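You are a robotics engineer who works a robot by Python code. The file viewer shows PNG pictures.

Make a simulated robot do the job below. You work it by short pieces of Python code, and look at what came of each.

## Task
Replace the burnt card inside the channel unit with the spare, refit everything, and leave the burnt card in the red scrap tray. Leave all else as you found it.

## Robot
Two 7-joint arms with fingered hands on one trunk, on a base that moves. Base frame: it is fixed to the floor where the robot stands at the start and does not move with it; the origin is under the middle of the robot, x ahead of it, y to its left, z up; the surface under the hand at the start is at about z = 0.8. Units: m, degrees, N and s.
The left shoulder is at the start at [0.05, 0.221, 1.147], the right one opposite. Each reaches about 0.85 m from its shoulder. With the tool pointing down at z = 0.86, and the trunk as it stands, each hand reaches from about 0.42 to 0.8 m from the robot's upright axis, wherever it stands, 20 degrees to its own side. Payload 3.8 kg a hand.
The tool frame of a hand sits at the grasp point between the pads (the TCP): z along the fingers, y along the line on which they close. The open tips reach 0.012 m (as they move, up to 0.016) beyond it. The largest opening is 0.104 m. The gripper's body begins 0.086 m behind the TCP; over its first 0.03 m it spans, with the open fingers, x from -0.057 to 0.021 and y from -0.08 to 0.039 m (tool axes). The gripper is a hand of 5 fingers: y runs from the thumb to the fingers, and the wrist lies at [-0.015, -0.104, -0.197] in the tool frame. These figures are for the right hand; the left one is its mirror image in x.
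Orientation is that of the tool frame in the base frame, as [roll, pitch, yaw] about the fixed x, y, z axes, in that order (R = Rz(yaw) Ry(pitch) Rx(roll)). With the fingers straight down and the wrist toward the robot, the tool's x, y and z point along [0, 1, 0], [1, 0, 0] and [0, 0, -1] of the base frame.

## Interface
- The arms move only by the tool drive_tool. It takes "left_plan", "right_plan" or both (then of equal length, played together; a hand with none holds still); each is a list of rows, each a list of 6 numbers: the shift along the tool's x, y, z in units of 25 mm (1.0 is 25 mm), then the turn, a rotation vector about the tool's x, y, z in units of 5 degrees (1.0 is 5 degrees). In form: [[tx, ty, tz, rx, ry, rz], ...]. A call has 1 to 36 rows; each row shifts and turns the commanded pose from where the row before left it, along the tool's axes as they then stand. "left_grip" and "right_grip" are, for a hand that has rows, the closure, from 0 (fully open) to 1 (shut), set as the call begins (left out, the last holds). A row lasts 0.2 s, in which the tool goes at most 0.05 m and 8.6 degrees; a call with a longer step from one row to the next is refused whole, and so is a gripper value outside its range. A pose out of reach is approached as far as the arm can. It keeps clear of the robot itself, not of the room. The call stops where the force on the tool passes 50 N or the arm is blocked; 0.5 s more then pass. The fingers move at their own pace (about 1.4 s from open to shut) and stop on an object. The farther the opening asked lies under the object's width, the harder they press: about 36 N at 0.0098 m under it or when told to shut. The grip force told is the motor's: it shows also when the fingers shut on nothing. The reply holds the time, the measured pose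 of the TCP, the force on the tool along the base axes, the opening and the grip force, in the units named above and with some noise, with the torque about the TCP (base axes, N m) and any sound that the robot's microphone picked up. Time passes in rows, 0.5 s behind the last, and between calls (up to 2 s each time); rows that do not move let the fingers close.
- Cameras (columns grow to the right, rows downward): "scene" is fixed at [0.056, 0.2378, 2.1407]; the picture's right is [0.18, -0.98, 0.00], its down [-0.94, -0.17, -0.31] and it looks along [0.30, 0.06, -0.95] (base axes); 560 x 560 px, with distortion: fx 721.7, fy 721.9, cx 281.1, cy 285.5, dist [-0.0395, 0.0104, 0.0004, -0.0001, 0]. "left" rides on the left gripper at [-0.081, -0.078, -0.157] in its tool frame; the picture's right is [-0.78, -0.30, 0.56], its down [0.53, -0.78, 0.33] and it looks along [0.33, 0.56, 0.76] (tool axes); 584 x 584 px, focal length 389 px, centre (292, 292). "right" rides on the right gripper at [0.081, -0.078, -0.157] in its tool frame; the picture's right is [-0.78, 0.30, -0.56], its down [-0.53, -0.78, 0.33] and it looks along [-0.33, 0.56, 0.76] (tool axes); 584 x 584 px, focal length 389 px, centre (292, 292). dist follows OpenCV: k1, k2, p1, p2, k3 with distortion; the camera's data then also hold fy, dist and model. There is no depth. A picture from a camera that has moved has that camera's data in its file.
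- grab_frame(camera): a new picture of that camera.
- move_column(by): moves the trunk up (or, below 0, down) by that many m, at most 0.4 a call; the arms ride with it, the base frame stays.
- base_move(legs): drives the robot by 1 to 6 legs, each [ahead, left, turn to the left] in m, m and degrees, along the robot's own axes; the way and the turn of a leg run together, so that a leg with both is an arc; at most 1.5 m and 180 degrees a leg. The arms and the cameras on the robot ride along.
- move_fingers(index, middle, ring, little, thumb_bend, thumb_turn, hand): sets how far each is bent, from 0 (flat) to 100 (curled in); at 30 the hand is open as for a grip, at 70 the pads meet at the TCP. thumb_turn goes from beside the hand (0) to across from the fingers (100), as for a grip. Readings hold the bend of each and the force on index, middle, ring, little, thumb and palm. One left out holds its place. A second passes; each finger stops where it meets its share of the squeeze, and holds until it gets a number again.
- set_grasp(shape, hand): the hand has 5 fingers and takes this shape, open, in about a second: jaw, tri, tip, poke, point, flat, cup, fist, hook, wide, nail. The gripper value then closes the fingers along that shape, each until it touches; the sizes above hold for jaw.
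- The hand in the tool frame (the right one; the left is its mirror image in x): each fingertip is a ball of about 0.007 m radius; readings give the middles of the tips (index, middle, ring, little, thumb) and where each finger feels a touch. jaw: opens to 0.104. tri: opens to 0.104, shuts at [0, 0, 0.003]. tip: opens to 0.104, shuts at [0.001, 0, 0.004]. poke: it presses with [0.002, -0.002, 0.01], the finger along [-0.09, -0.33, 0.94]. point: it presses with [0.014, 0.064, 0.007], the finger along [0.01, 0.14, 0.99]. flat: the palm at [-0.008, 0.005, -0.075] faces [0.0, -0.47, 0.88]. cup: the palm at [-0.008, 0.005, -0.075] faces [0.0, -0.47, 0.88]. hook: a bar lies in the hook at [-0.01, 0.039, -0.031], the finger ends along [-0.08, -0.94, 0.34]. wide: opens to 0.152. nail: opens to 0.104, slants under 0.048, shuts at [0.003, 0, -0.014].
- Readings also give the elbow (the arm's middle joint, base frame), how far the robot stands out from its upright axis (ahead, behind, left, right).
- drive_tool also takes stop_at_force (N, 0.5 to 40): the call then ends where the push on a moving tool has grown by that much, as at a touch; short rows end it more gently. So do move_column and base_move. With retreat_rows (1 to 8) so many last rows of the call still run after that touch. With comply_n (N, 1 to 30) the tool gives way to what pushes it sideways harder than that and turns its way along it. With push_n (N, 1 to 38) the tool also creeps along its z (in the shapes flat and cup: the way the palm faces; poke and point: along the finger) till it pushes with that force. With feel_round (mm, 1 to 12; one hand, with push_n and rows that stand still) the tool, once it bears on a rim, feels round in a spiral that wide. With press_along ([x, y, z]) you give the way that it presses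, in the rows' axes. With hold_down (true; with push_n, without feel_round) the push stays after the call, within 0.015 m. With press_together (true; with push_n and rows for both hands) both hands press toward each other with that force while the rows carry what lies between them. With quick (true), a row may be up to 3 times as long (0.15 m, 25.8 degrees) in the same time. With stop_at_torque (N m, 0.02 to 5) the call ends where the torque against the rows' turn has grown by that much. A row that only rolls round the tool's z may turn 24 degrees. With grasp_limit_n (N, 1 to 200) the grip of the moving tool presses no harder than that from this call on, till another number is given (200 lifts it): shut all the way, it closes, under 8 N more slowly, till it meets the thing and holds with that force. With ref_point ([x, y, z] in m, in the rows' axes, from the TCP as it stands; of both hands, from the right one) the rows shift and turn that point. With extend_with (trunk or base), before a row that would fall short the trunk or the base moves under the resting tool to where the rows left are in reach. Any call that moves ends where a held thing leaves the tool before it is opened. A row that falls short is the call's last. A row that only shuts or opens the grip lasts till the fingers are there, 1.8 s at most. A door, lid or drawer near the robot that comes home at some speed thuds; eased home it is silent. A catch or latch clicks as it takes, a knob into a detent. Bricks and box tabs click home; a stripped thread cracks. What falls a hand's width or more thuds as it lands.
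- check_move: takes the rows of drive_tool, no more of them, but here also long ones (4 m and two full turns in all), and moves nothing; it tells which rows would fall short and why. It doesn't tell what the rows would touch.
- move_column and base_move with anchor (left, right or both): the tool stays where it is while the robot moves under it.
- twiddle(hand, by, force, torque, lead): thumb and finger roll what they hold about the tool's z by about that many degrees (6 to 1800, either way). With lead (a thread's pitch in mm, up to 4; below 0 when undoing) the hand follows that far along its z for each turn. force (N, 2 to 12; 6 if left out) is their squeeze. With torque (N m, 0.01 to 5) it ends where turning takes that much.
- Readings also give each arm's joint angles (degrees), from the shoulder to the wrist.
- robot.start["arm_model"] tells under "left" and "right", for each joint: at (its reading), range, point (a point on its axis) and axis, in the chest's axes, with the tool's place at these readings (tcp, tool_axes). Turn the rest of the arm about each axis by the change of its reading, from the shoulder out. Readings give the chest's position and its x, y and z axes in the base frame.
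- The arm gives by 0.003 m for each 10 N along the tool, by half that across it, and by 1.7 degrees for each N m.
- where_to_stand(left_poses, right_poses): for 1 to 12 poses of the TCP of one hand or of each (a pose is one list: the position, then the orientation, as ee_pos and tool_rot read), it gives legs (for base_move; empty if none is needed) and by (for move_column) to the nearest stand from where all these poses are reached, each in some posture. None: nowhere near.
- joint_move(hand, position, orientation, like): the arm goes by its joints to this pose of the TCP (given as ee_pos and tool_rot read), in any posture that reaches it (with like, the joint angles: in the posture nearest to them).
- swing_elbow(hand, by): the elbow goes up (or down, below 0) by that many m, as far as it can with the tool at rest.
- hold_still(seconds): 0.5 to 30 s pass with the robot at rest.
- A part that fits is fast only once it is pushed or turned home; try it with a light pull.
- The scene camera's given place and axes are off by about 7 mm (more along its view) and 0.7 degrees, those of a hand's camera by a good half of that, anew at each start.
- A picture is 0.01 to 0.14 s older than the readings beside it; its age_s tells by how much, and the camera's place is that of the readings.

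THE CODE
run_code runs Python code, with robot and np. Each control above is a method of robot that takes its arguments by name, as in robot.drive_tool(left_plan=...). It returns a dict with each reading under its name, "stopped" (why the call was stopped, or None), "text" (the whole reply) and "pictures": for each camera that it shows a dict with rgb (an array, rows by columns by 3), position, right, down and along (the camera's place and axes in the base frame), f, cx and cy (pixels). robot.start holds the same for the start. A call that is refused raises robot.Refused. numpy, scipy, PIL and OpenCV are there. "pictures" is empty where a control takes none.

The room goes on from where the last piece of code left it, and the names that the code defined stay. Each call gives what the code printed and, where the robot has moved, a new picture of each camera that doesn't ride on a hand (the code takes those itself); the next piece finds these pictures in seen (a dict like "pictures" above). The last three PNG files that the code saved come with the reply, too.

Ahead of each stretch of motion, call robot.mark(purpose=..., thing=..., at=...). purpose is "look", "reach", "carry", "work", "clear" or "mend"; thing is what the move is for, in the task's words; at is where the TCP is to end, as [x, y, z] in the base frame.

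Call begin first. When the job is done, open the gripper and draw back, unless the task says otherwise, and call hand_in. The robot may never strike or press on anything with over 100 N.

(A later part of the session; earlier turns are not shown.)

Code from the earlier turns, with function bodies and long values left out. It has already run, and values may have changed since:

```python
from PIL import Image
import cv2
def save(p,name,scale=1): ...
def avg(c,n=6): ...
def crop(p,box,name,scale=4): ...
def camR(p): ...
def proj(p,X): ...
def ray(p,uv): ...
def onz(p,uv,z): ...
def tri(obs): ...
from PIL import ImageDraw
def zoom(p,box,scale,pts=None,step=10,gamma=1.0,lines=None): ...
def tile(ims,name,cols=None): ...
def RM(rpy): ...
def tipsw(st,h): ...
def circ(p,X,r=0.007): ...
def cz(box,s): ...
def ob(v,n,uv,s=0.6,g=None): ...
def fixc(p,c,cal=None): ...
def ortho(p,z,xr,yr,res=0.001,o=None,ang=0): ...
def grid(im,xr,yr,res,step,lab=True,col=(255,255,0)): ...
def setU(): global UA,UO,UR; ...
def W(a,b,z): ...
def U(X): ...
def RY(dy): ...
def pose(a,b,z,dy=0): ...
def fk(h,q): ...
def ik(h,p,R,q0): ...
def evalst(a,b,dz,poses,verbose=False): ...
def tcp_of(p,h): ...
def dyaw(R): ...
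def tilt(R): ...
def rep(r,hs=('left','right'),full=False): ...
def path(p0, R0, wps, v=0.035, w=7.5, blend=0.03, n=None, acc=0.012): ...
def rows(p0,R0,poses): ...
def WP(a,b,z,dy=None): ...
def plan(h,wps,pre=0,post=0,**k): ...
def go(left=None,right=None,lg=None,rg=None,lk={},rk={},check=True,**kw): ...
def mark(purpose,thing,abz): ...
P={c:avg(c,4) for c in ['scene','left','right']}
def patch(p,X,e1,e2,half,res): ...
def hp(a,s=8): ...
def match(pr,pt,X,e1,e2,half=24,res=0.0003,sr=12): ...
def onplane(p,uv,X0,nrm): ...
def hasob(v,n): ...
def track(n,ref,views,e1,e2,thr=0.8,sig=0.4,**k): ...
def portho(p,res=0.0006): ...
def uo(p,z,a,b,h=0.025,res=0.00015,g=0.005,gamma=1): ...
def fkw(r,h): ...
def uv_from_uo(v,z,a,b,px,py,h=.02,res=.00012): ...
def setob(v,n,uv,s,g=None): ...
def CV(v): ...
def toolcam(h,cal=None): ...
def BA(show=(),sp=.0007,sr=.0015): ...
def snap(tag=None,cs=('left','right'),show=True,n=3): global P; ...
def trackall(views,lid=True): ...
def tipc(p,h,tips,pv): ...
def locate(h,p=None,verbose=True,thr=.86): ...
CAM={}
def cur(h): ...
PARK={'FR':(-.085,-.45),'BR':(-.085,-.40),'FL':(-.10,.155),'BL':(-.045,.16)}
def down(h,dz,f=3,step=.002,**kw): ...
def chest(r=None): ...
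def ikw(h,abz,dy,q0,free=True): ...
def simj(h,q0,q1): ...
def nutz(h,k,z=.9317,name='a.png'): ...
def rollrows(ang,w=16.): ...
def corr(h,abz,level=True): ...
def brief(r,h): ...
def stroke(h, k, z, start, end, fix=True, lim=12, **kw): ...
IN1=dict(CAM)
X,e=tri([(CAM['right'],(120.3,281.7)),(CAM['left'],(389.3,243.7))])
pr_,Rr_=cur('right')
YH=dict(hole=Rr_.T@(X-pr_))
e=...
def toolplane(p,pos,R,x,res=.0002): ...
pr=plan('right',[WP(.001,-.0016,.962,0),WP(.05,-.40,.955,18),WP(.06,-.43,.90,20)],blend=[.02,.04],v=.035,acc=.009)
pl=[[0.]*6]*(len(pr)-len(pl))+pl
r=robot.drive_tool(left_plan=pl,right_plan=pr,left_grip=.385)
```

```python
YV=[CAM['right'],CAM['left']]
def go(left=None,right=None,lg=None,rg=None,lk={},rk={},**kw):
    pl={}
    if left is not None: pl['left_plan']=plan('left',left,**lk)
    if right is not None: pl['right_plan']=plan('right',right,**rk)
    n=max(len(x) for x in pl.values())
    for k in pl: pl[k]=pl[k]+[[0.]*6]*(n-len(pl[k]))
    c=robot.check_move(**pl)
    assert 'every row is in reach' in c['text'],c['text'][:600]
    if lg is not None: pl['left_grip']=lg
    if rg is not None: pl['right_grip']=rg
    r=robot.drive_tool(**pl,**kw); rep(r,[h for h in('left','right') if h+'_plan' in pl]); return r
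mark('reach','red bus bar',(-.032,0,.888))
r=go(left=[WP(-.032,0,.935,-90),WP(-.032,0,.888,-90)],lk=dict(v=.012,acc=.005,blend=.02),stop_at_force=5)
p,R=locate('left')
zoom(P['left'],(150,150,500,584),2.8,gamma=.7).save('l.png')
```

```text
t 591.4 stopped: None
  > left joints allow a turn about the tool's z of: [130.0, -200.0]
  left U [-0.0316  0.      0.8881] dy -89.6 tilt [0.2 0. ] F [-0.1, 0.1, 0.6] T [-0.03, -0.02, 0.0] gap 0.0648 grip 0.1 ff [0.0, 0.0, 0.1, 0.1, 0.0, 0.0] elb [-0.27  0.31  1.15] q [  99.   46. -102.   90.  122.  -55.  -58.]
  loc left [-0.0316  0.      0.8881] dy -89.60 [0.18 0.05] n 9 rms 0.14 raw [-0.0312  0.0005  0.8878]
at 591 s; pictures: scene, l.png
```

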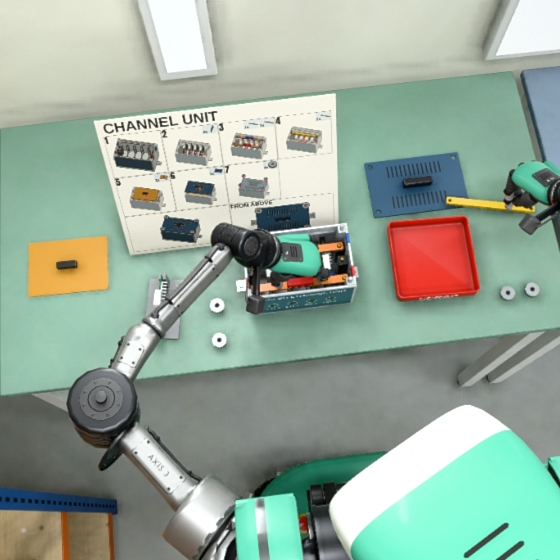

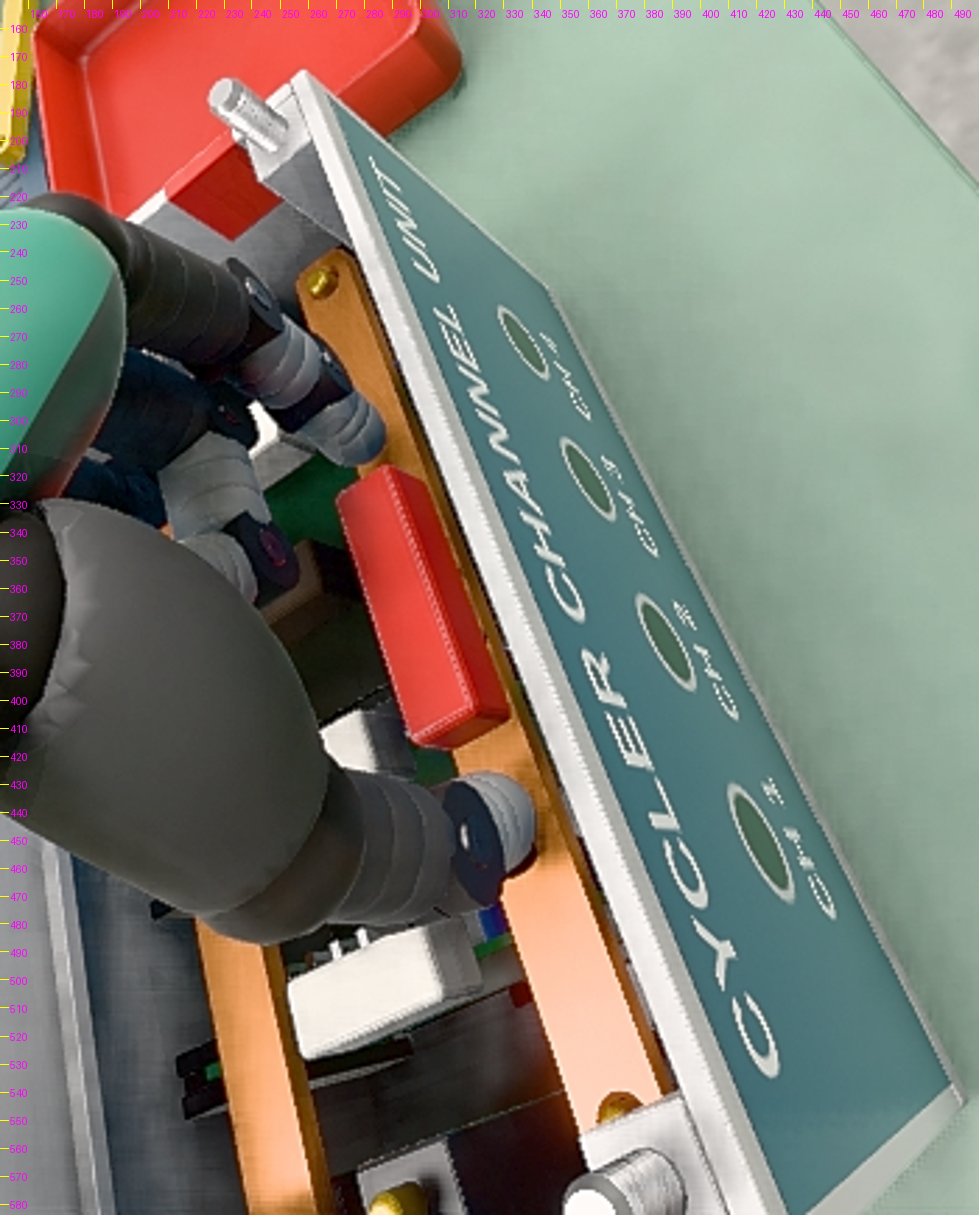

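```python
r=robot.drive_tool(left_plan=[[0.]*6]*1,left_grip=1.,grasp_limit_n=16); rep(r,['left']); print(r['left_fingertips'])
G_red=locate('left'); REDCAM0=CAM['left']
mark('work','red bus bar: lift off its pins',(-.032,0,.906))
r=robot.drive_tool(left_plan=[[0,0,-.003/.025,0,0,0]]*6,stop_at_force=15); rep(r,['left'])
locate('left'); REDCAM1=CAM['left']
tile([zoom(REDCAM0,(200,200,420,584),3,gamma=.7),zoom(REDCAM1,(200,200,420,584),3,gamma=.7)],'l.png')
```

```text
t 593.2 stopped: None
  > left_mean force: [-0.01, -0.44, -0.02]
  > left_touch: [[0.0011, 0.0242, 0.0042], -, -, -, [-0.0006, -0.0265, 0.0036]]
  > right_mean force: [0.05, -0.06, 0.14]
  > left joints allow a turn about the tool's z of: [130.0, -200.0]
  left U [-0.0314 -0.0003  0.888 ] dy -89.6 tilt [0.2 0. ] F [0.5, -2.6, 0.9] T [0.03, -0.01, -0.05] gap 0.043 grip 15.5 ff [15.6, 0.0, 0.1, 0.1, 14.8, 0.0] elb [-0.27  0.31  1.15] q [  99.   46. -102.   90.  122.  -55.  -58.]
[[0.0003, 0.0279, 0.0044], [0.0086, -0.0042, -0.0522], [0.0243, -0.0076, -0.0602], [0.0363, -0.0083, -0.0658], [-0.0003, -0.0312, 0.0029]]
  loc left [-0.0314 -0.0003  0.888 ] dy -89.60 [0.19 0.04] n 9 rms 0.14 raw [-0.0313  0.0003  0.8879]
t 594.7 stopped: None
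  > left_touch: [[0.0007, 0.0237, 0.0042], -, -, -, [-0.0005, -0.0259, 0.0024]]
  > left joints allow a turn about the tool's z of: [130.0, -210.0]
  left U [-0.0305 -0.0005  0.9055] dy -89.6 tilt [0.3 0. ] F [0.3, -0.1, -1.5] T [0.02, -0.02, -0.02] gap 0.0424 grip 16.1 ff [15.5, 0.0, 0.0, 0.0, 15.5, 0.1] elb [-0.27  0.31  1.16] q [ 100.   46. -101.   91.  122.  -57.  -57.]
  loc left [-0.0305 -0.0005  0.9055] dy -89.62 [0.27 0.03] n 9 rms 0.14 raw [-0.0308 -0.0008  0.9049]
at 595 s; pictures: scene, l.png
```

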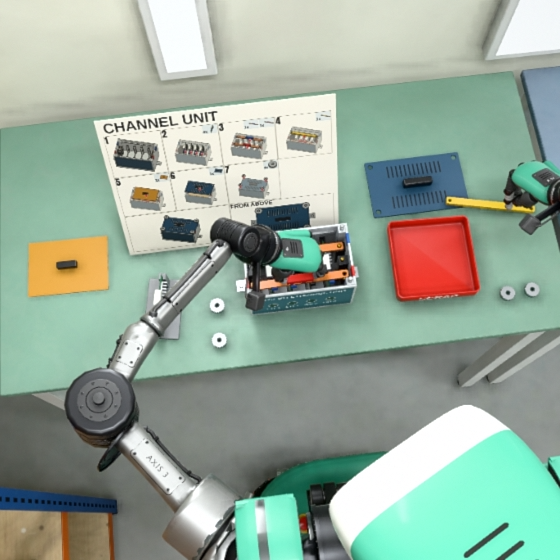

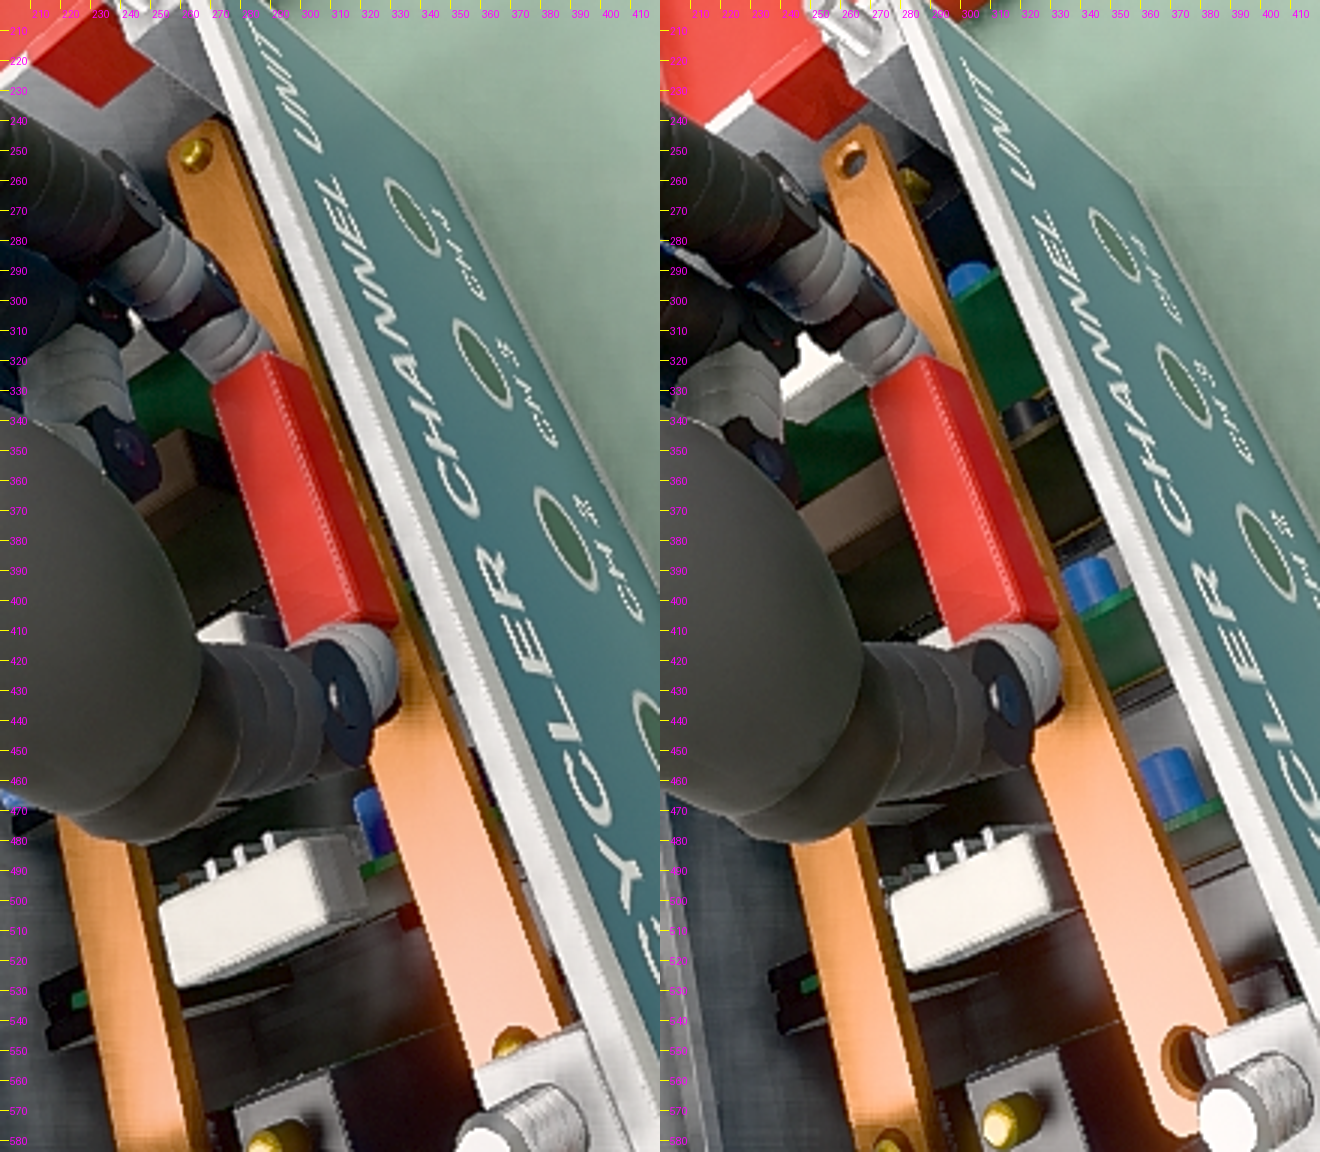

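```python
PARK['red']=(-.126,-.205);PARK['blue']=(-.095,-.205)
mark('carry','red bus bar',(*PARK['red'],.817))
r=go(left=[WP(-.031,0,.968,-90),WP(-.122,-.19,.955,-90),WP(*PARK['red'],.89,-90),WP(*PARK['red'],.825,-90)],lk=dict(blend=[.018,.035,.02],v=.03,acc=.009))
r=down('left',.014,2.5)
REDPARK=locate('left'); save(P['left'],'l.png',1.7)
```

```text
t 598.4 stopped: None
  > left_touch: [[-0.0004, 0.024, 0.0038], -, -, -, [0.0002, -0.0257, 0.003]]
  > left joints allow a turn about the tool's z of: [150.0, 0.0]
  left U [-0.1259 -0.2046  0.8252] dy -90.1 tilt [-0.3  0.1] F [0.4, -0.3, -1.1] T [0.02, -0.01, 0.02] gap 0.0425 grip 16.4 ff [15.1, 0.1, 0.0, 0.0, 15.0, 0.0] elb [-0.2   0.19  1.14] q [  99.   20. -111.   97.  102.  -34.  -22.]
t 600.2 stopped: stopped in row 7 (left hand): the force on the tool changed by as much as was asked; the commanded pose now lies on the row's line, as far along as the tool got
  > left_touch: [[0.0, 0.0242, 0.0033], -, -, -, [0.0005, -0.0259, 0.0038]]
  > left joints allow a turn about the tool's z of: [150.0, 0.0]
  > stopped in row 7 (left hand): the force on the tool changed by as much as was asked; the commanded pose now lies on the row's line, as far along as the tool got
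  left U [-0.1261 -0.2031  0.8156] dy -90.1 tilt [-0.3  0.1] F [0.0, 0.0, -0.5] T [0.0, -0.03, 0.01] gap 0.0425 grip 15.9 ff [15.3, 0.0, 0.1, 0.0, 15.3, 0.1] elb [-0.21  0.19  1.14] q [  98.   19. -112.   96.  102.  -33.  -22.]
  loc left [-0.1261 -0.2031  0.8156] dy -90.10 [-0.27  0.11] n 0 rms 0.00 raw [-0.1261 -0.2031  0.8156]
at 600 s; pictures: scene, l.png
```

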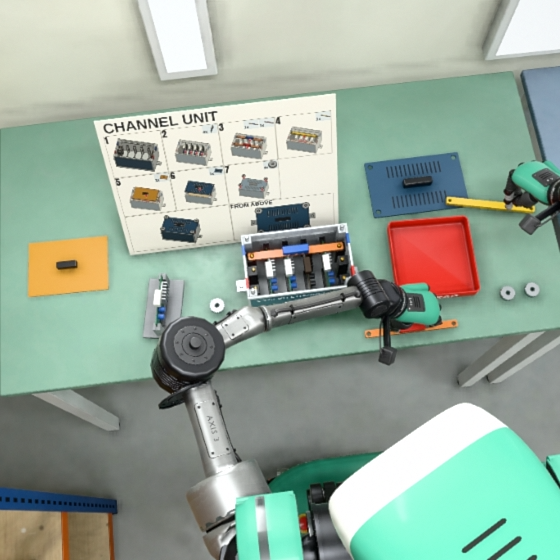

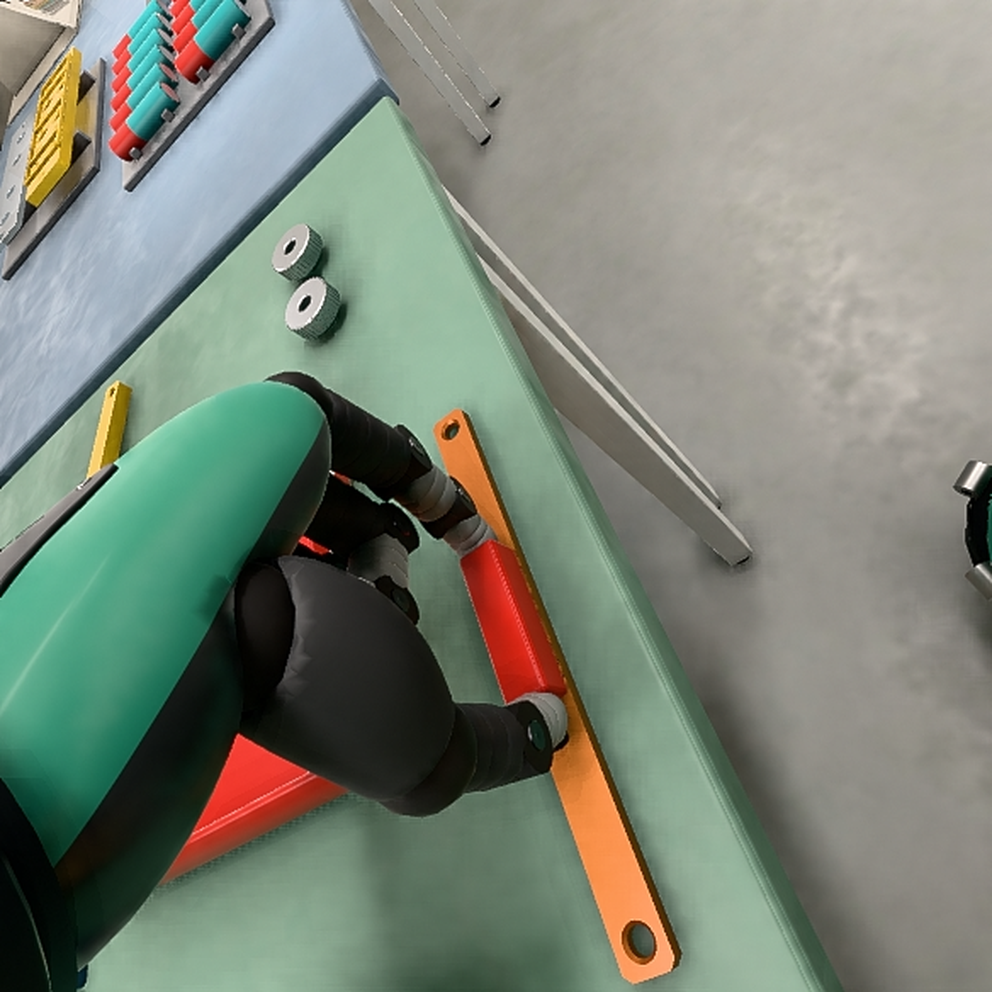

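```python
REDCAM2=CAM['left']
mark('reach','blue bus bar',(.032,0,.888))
r=go(left=[WP(-.126,-.203,.955,-90),WP(.02,-.02,.975,-90),WP(.0322,0,.925,-90)],lk=dict(pre=2,blend=[.05,.03]),lg=.385)
r=go(left=[WP(.0322,0,.888,-90)],lk=dict(v=.01,acc=.005),stop_at_force=5)
p,R=locate('left')
zoom(P['left'],(150,150,500,584),2.8,gamma=.7).save('l.png')
```

```text
t 605.0 stopped: None
  > left joints allow a turn about the tool's z of: [60.0, -220.0]
  left U [ 0.0308 -0.0012  0.925 ] dy -90.1 tilt [-0.1  0.1] F [0.6, -0.4, -0.3] T [-0.01, -0.03, 0.03] gap 0.0666 grip 0.0 ff [0.0, 0.0, 0.0, 0.0, 0.1, 0.0] elb [-0.24  0.27  1.15] q [ 99.  36. -96.  72. 125. -66. -63.]
t 607.2 stopped: None
  > left joints allow a turn about the tool's z of: [50.0, -220.0]
  left U [ 0.0324 -0.      0.8895] dy -90.0 tilt [-0.1  0.1] F [0.1, 0.8, -0.3] T [-0.01, -0.02, 0.0] gap 0.0666 grip 0.1 ff [0.0, 0.0, 0.0, 0.1, 0.0, 0.1] elb [-0.23  0.27  1.13] q [ 95.  36. -96.  70. 124. -64. -65.]
  loc left [ 0.0324 -0.      0.8895] dy -90.05 [-0.11  0.07] n 1 rms 0.04 raw [ 0.0328 -0.0001  0.89  ]
at 607 s; pictures: scene, l.png
```

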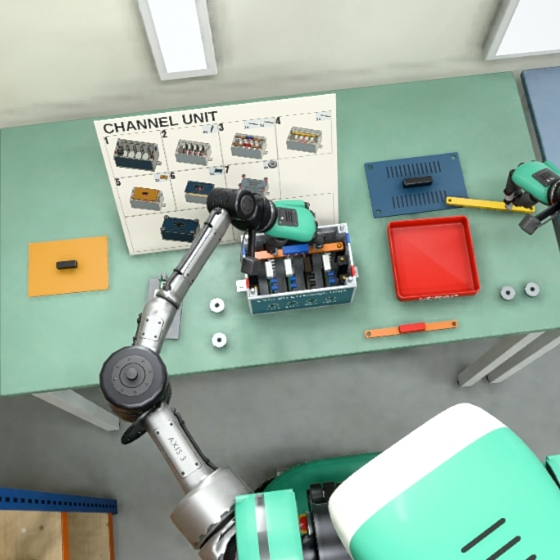

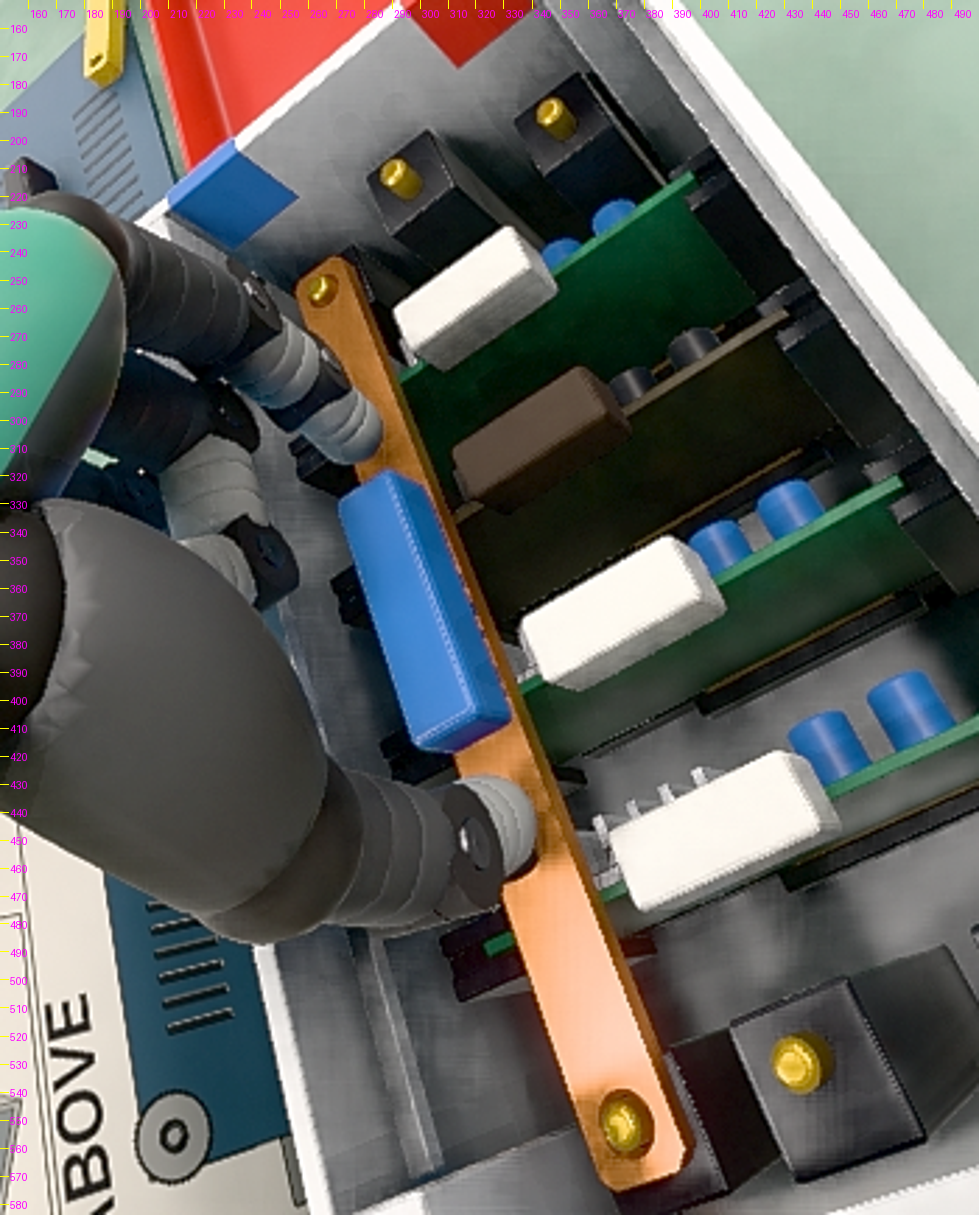

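```python
INV=[CAM['left']]
r=robot.drive_tool(left_plan=[[0,0,.001/.025,0,0,0],[0.]*6],left_grip=1.,grasp_limit_n=16); rep(r,['left']); print(r['left_fingertips'])
G_blue=locate('left'); BLUECAM0=CAM['left']
mark('work','blue bus bar: lift off its pins',(.032,0,.906))
r=robot.drive_tool(left_plan=[[0,0,-.003/.025,0,0,0]]*6,stop_at_force=15); rep(r,['left'])
locate('left'); BLUECAM1=CAM['left']
tile([zoom(BLUECAM0,(200,200,420,584),3,gamma=.7),zoom(BLUECAM1,(200,200,420,584),3,gamma=.7)],'a.png')
if not r['stopped'] and r['left_finger_gap']>.035 and abs(r['left_contact_force'][2])<3:
    mark('carry','blue bus bar',(*PARK['blue'],.817))
    r=go(left=[WP(.032,0,.968,-90),WP(-.09,-.195,.96,-90),WP(*PARK['blue'],.89,-90),WP(*PARK['blue'],.825,-90)],lk=dict(blend=[.018,.035,.02],v=.03,acc=.009))
    r=down('left',.014,2.5)
    BLUEPARK=locate('left'); save(P['left'],'l.png',1.7)
    P['scene']=avg('scene',8); SC=fixc(P['scene'],'scene'); zoom(P['scene'],(235,215,365,315),10,gamma=.6).save('b.png')
```

```text
t 609.7 stopped: None
  > left_touch: [[0.0005, 0.024, 0.004], -, -, -, [-0.0005, -0.0256, 0.0035]]
  > left joints allow a turn about the tool's z of: [50.0, -220.0]
  left U [ 0.0328 -0.0008  0.889 ] dy -90.1 tilt [-0.1  0. ] F [0.3, -1.2, 0.2] T [0.0, 0.01, -0.01] gap 0.0426 grip 16.1 ff [16.2, 0.1, 0.1, 0.0, 15.1, 0.0] elb [-0.24  0.26  1.13] q [ 95.  36. -96.  70. 124. -64. -66.]
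[[0.0017, 0.0282, 0.0042], [0.0091, -0.0037, -0.0584], [0.0253, -0.006, -0.0643], [0.0359, -0.0063, -0.07], [0.0005, -0.0317, 0.0033]]
  loc left [ 0.0328 -0.0008  0.889 ] dy -90.09 [-0.06  0.  ] n 0 rms 0.00 raw [ 0.0328 -0.0008  0.889 ]
t 611.3 stopped: None
  > left_touch: [[0.0011, 0.0239, 0.004], -, -, -, [0.0001, -0.0256, 0.0029]]
  > left joints allow a turn about the tool's z of: [50.0, -220.0]
  left U [0.0304 0.0001 0.9087] dy -90.0 tilt [-0.1  0.1] F [-0.9, -0.3, -1.5] T [0.01, -0.02, -0.01] gap 0.0424 grip 16.2 ff [15.5, 0.0, 0.1, 0.0, 15.6, 0.1] elb [-0.24  0.27  1.14] q [ 98.  36. -96.  71. 125. -64. -64.]
  loc left [0.0304 0.0001 0.9087] dy -90.01 [-0.13  0.05] n 1 rms 0.05 raw [0.0305 0.001  0.9085]
t 615.1 stopped: None
  > left_touch: [[-0.0009, 0.0244, 0.004], -, -, -, [-0.0012, -0.0261, 0.0038]]
  > left joints allow a turn about the tool's z of: [90.0, -10.0]
  left U [-0.0933 -0.205   0.8239] dy -90.1 tilt [ 0.3 -0.2] F [0.0, 0.0, -0.8] T [-0.04, 0.0, 0.03] gap 0.0431 grip 15.8 ff [15.1, 0.0, 0.0, 0.0, 15.1, 0.0] elb [-0.2   0.18  1.13] q [  96.   18. -109.   89.  107.  -36.  -30.]
t 616.6 stopped: stopped in row 5 (left hand): the force on the tool changed by as much as was asked; the commanded pose now lies on the row's line, as far along as the tool got
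  > left_touch: [[-0.0015, 0.0237, 0.004], -, -, -, [-0.0004, -0.0259, 0.0032]]
  > left joints allow a turn about the tool's z of: [90.0, -10.0]
  > stopped in row 5 (left hand): the force on the tool changed by as much as was asked; the commanded pose now lies on the row's line, as far along as the tool got
  left U [-0.0927 -0.2067  0.8182] dy -90.1 tilt [ 0.3 -0.3] F [0.4, -0.4, -0.8] T [0.04, 0.01, 0.01] gap 0.0433 grip 15.9 ff [15.5, 0.0, 0.0, 0.0, 15.4, 0.0] elb [-0.2   0.19  1.13] q [  96.   18. -109.   89.  107.  -36.  -30.]
  loc left [-0.0927 -0.2067  0.8182] dy -90.13 [ 0.34 -0.34] n 0 rms 0.00 raw [-0.0927 -0.2067  0.8182]
at 617 s; pictures: scene, a.png, l.png, b.png
```

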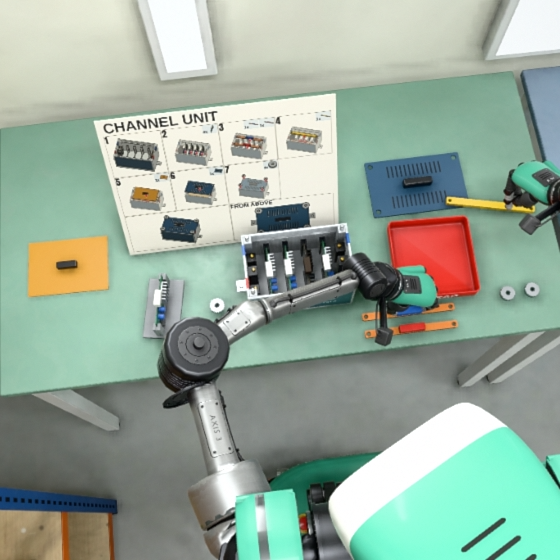

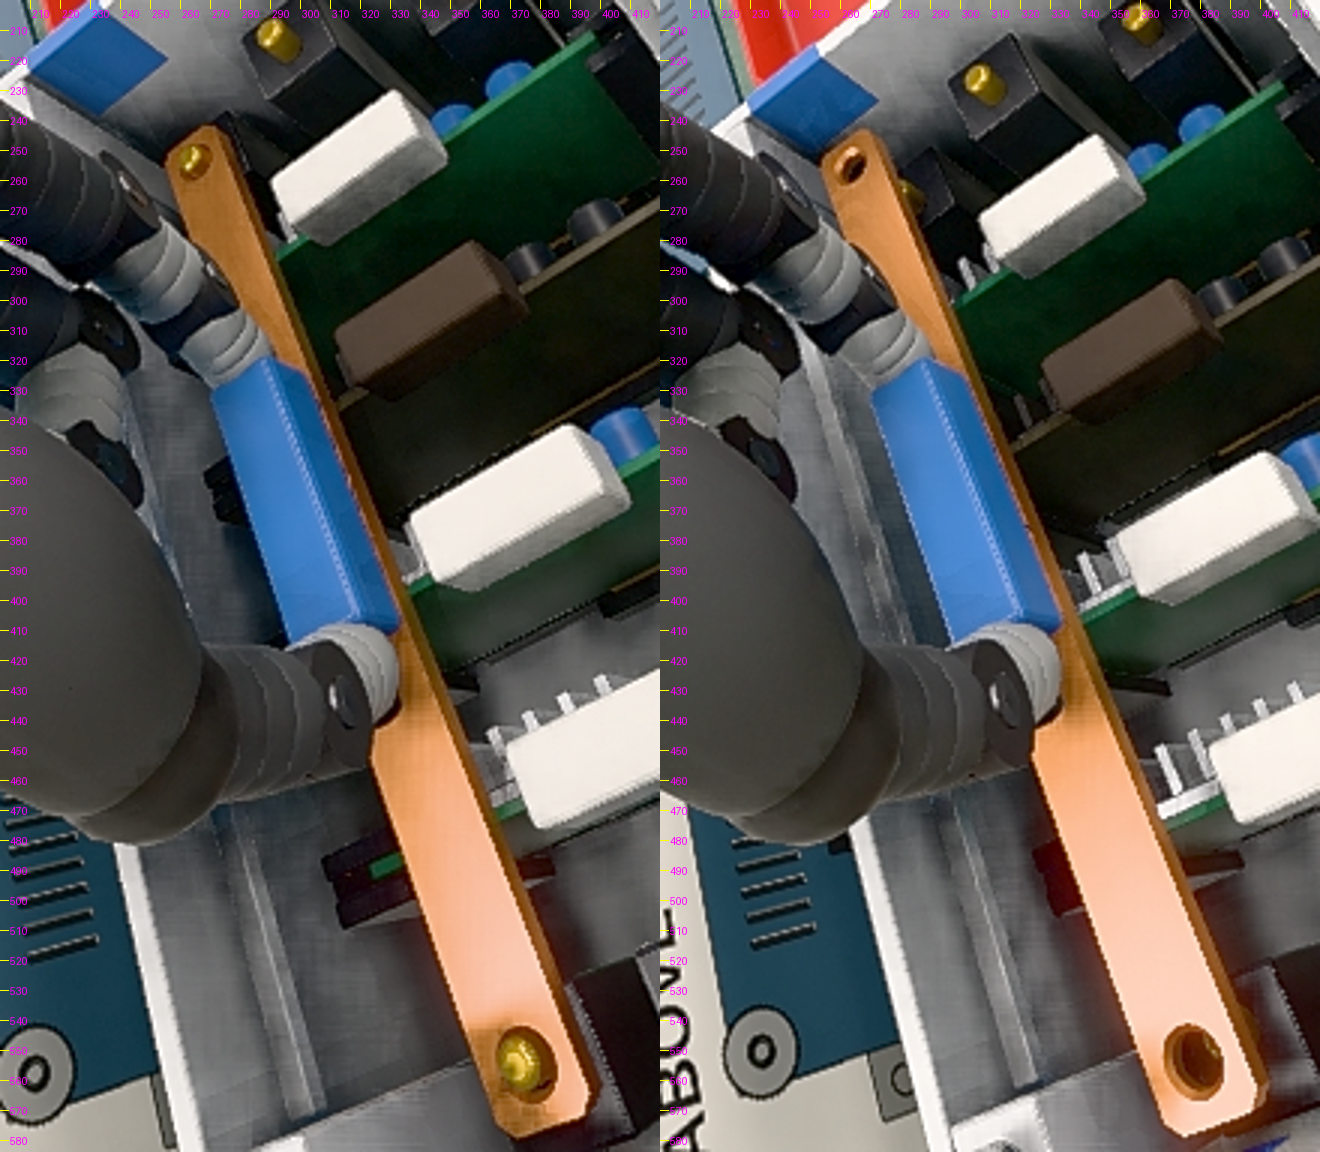

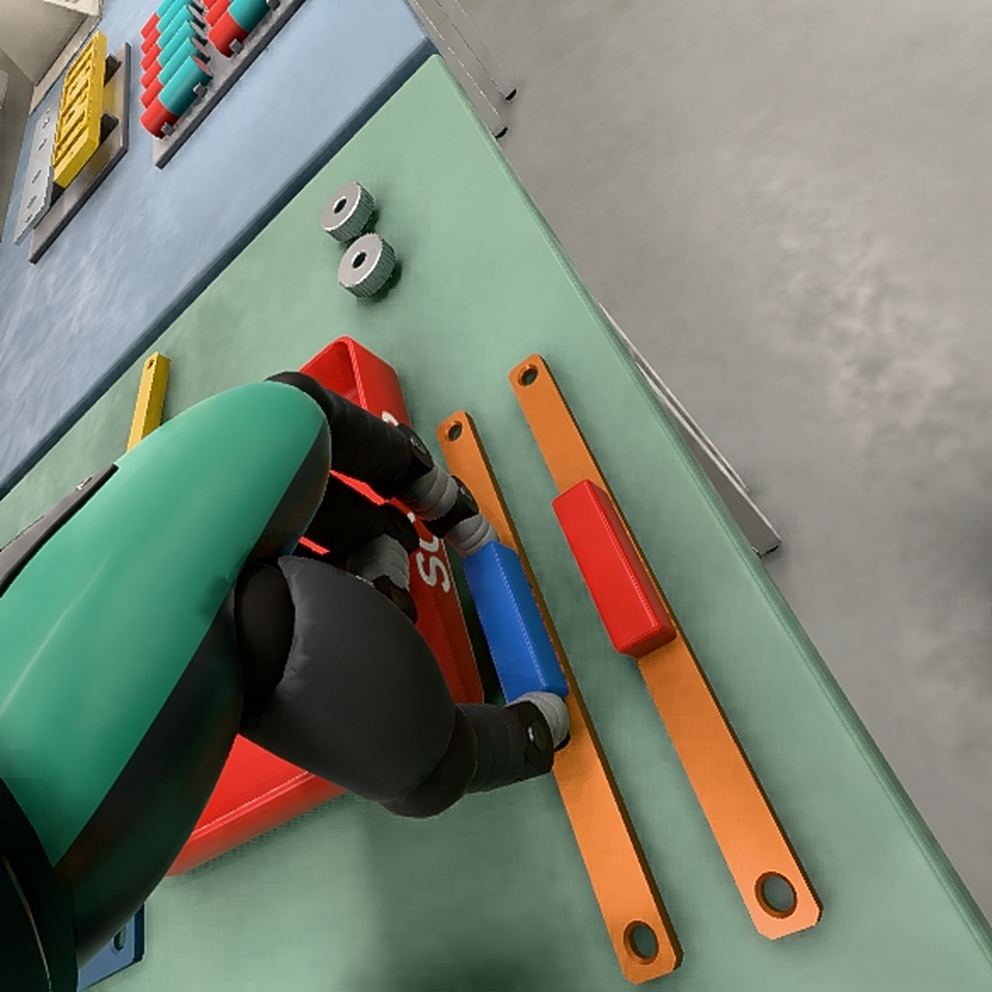

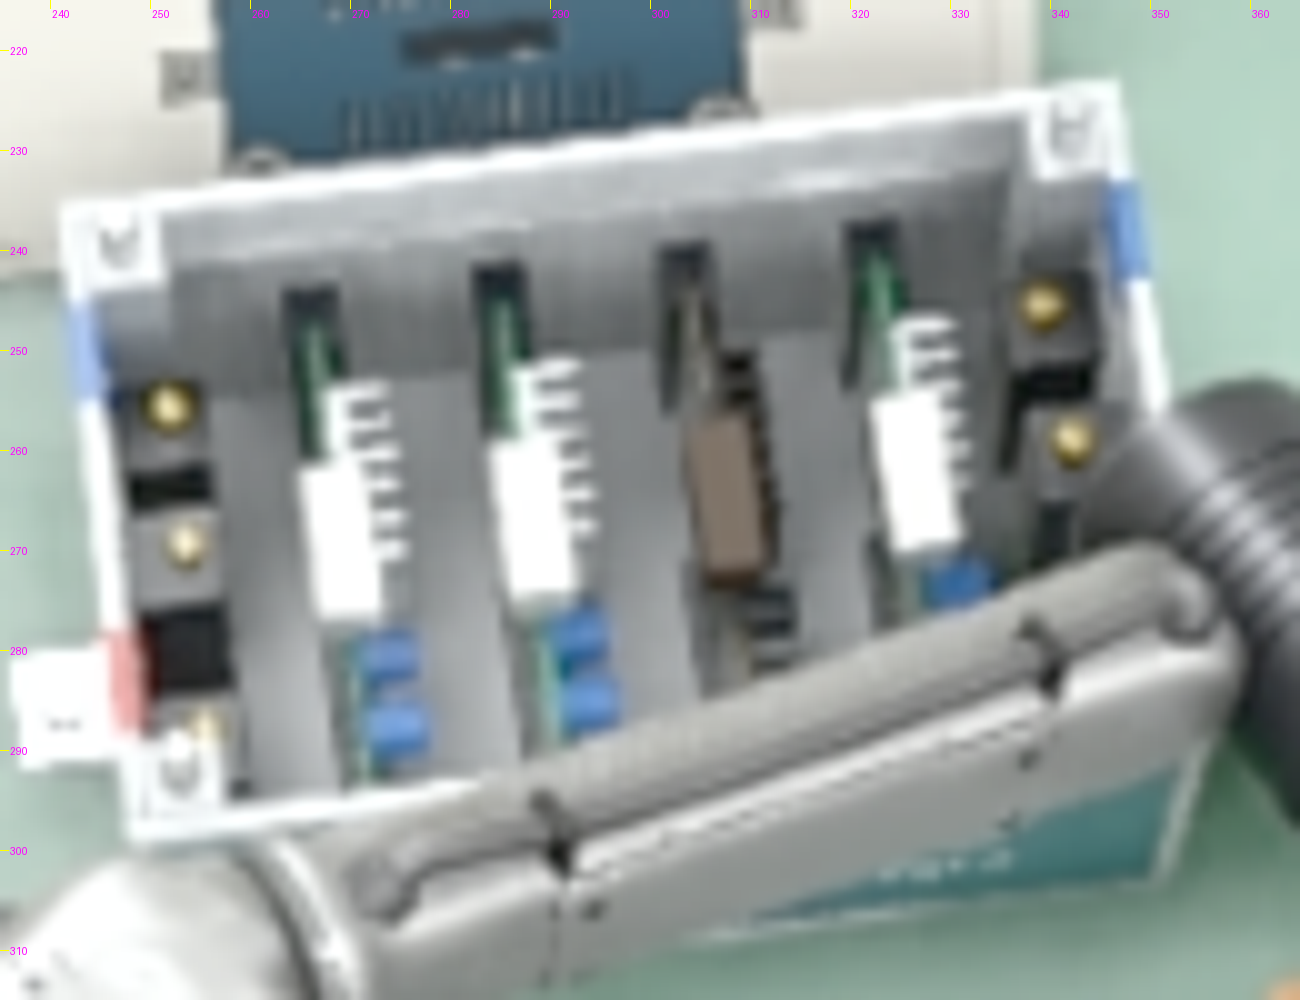

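```python
BLUECAM2=CAM['left']
mark('reach','burnt card (third slot)',(0,-.018,.883))
r=go(left=[WP(-.093,-.206,.88,-90),WP(-.09,-.19,.965,-70),WP(0,-.025,.975,-3),WP(0,-.018,.93,0)],lk=dict(pre=2,blend=[.02,.04,.03],w=8.2),lg=.4)
locate('left'); INV.append(CAM['left'])
zoom(P['left'],(150,150,584,584),2.8,gamma=.6).save('l.png')
tile([uo(CAM['left'],z,0,-.018,h=(.065,.06),res=.00015,g=.005,gamma=.6) for z in (.885,.870)],'b.png',2)
```

```text
t 621.7 stopped: None
  > left joints allow a turn about the tool's z of: [200.0, -130.0]
  left U [ 0.0002 -0.0153  0.931 ] dy 0.2 tilt [-0.1  0.3] F [0.7, -0.2, 0.2] T [0.0, -0.02, 0.02] gap 0.0634 grip 0.0 ff [0.1, 0.1, 0.0, 0.0, 0.1, 0.0] elb [-0.25  0.26  1.25] q [ 127.   34. -125.  110.   66.  -56.   86.]
  loc left [ 0.0002 -0.0153  0.931 ] dy 0.16 [-0.11  0.33] n 8 rms 0.14 raw [ 0.0006 -0.0149  0.9306]
at 622 s; pictures: scene, l.png, b.png
```

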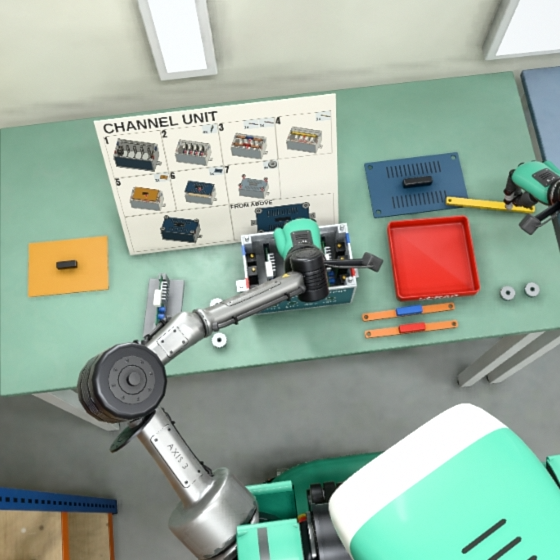

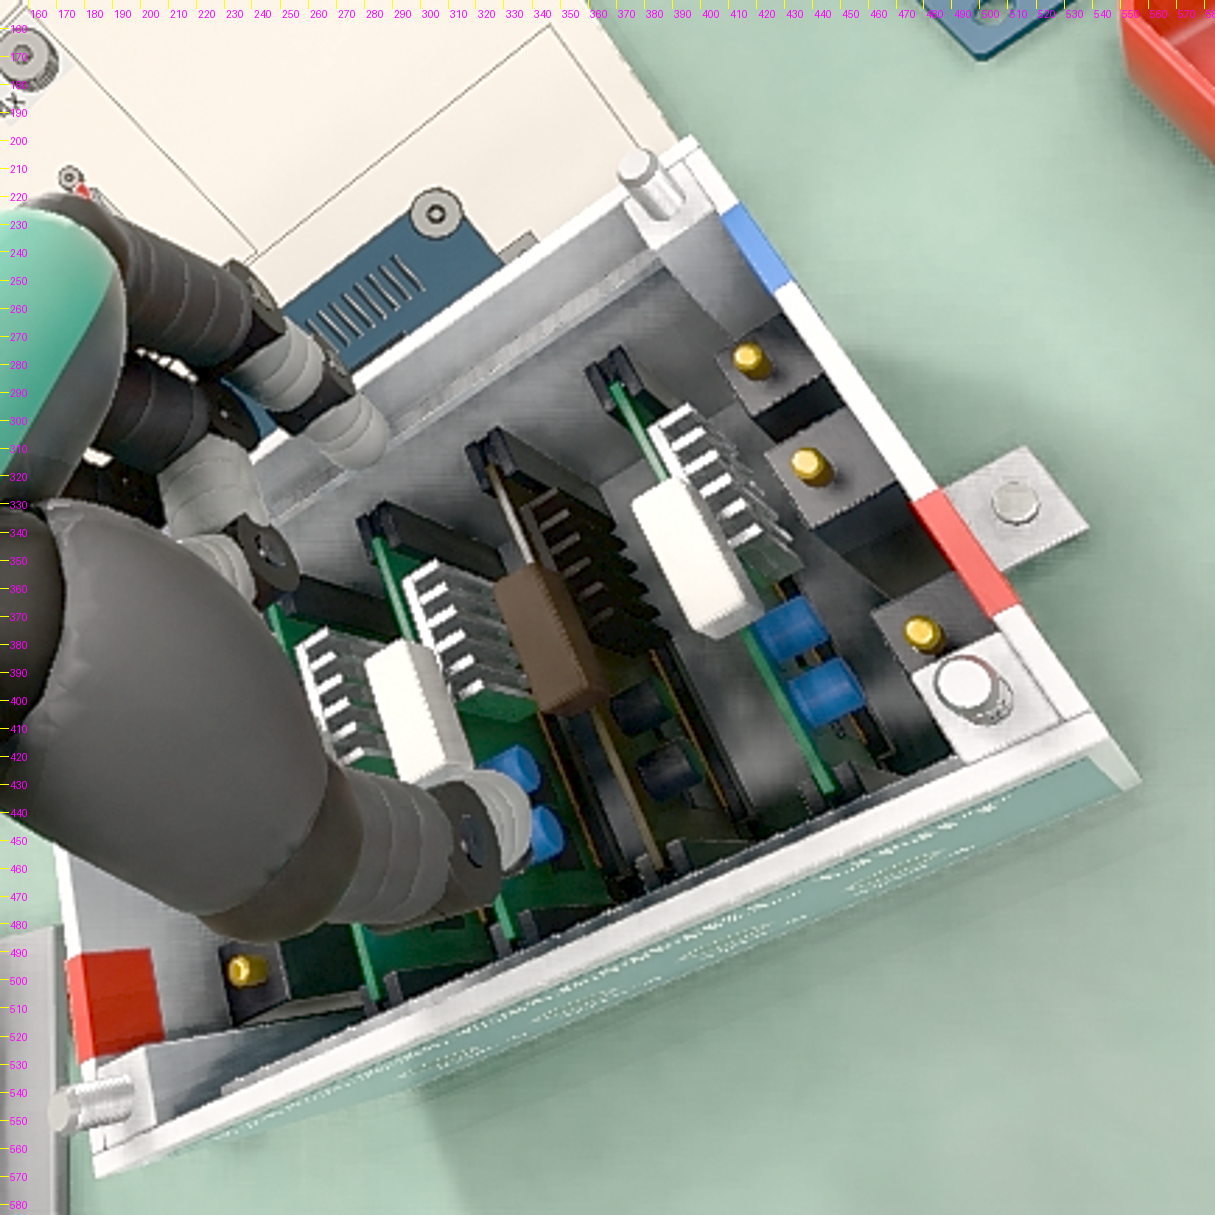

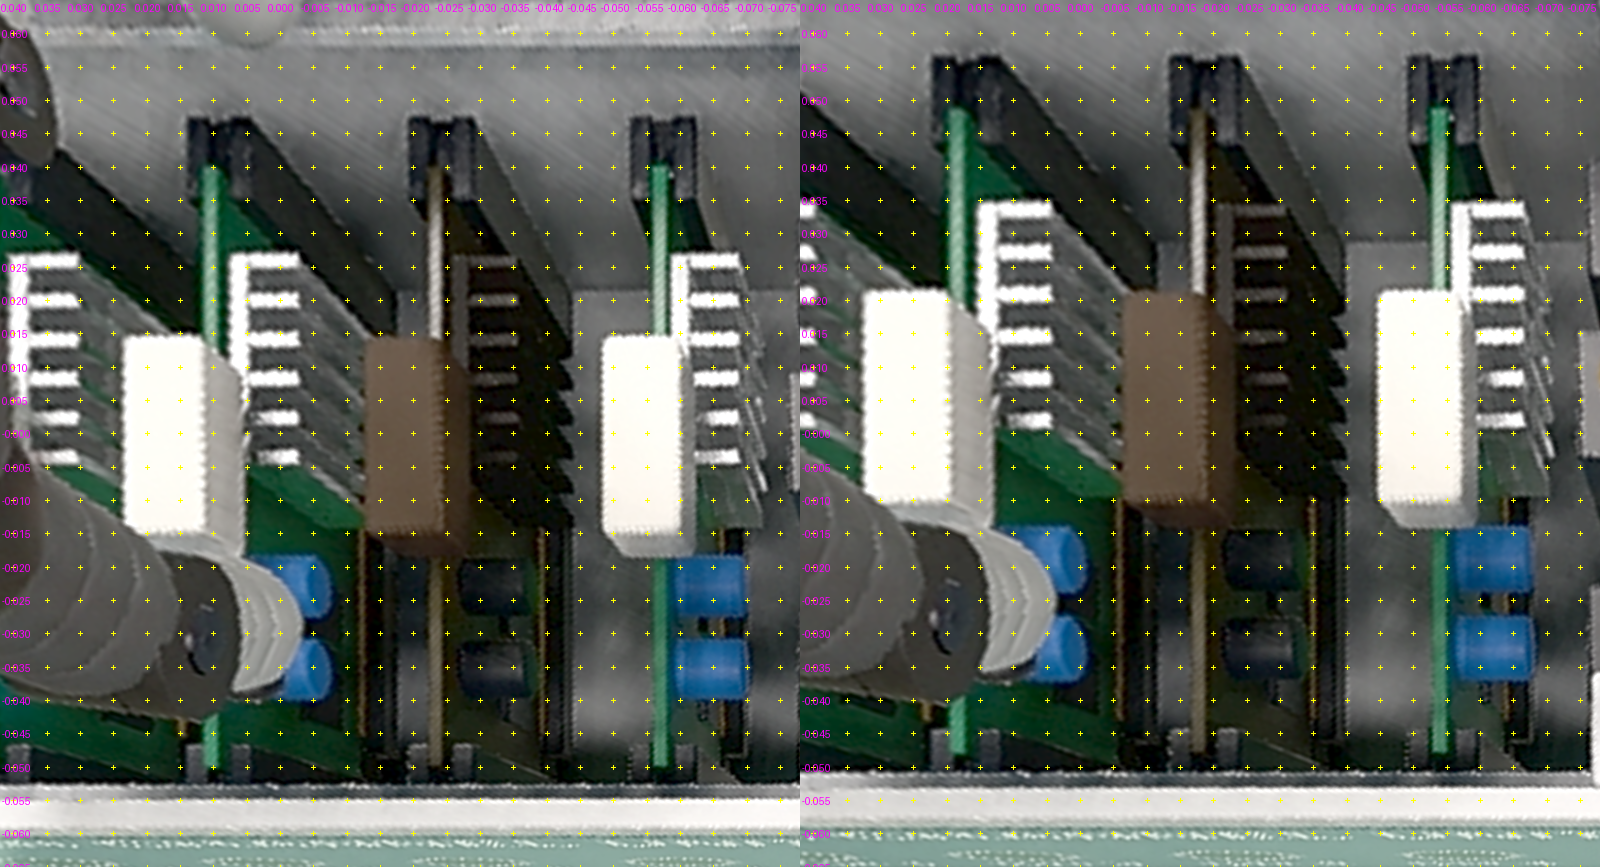

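```python
r=go(left=[WP(0.0005,-.018,.8825,0)],lk=dict(v=.01,acc=.004),lg=.59,stop_at_force=5); print(r['left_fingertips'])
p,R=locate('left'); INV.append(CAM['left'])
if abs(U(p)[1]+.018)<.0012 and not r['stopped']:
    r=robot.drive_tool(left_plan=[[0.]*6],left_grip=1.,grasp_limit_n=25); rep(r,['left']); print(r['left_fingertips'])
    G_card=locate('left'); CARDCAM0=CAM['left']
zoom(P['left'],(150,150,584,584),2.8,gamma=.6).save('l.png')
```

```text
t 625.0 stopped: None
  > left_touch: [[0.0005, 0.0295, 0.0123], -, -, -, [0.0005, -0.033, 0.0118]]
  > left joints allow a turn about the tool's z of: [40.0, -130.0]
  left U [-0.0002 -0.0199  0.882 ] dy 0.1 tilt [ 0.2 -0.3] F [-0.2, 0.7, 2.8] T [0.01, 0.01, 0.02] gap 0.0419 grip 0.0 ff [1.2, 0.0, 0.0, 0.1, 1.5, 0.1] elb [-0.24  0.26  1.22] q [ 118.   34. -124.  109.   57.  -56.   90.]
[[-0.0001, 0.0277, 0.004], [0.0091, -0.0035, -0.0471], [0.0249, -0.0071, -0.0557], [0.0371, -0.0078, -0.0613], [0.0002, -0.0309, 0.0034]]
  loc left [-0.0002 -0.0199  0.882 ] dy 0.13 [ 0.16 -0.32] n 6 rms 0.14 raw [ 0.0003 -0.0199  0.8825]
at 625 s; pictures: scene, l.png
```

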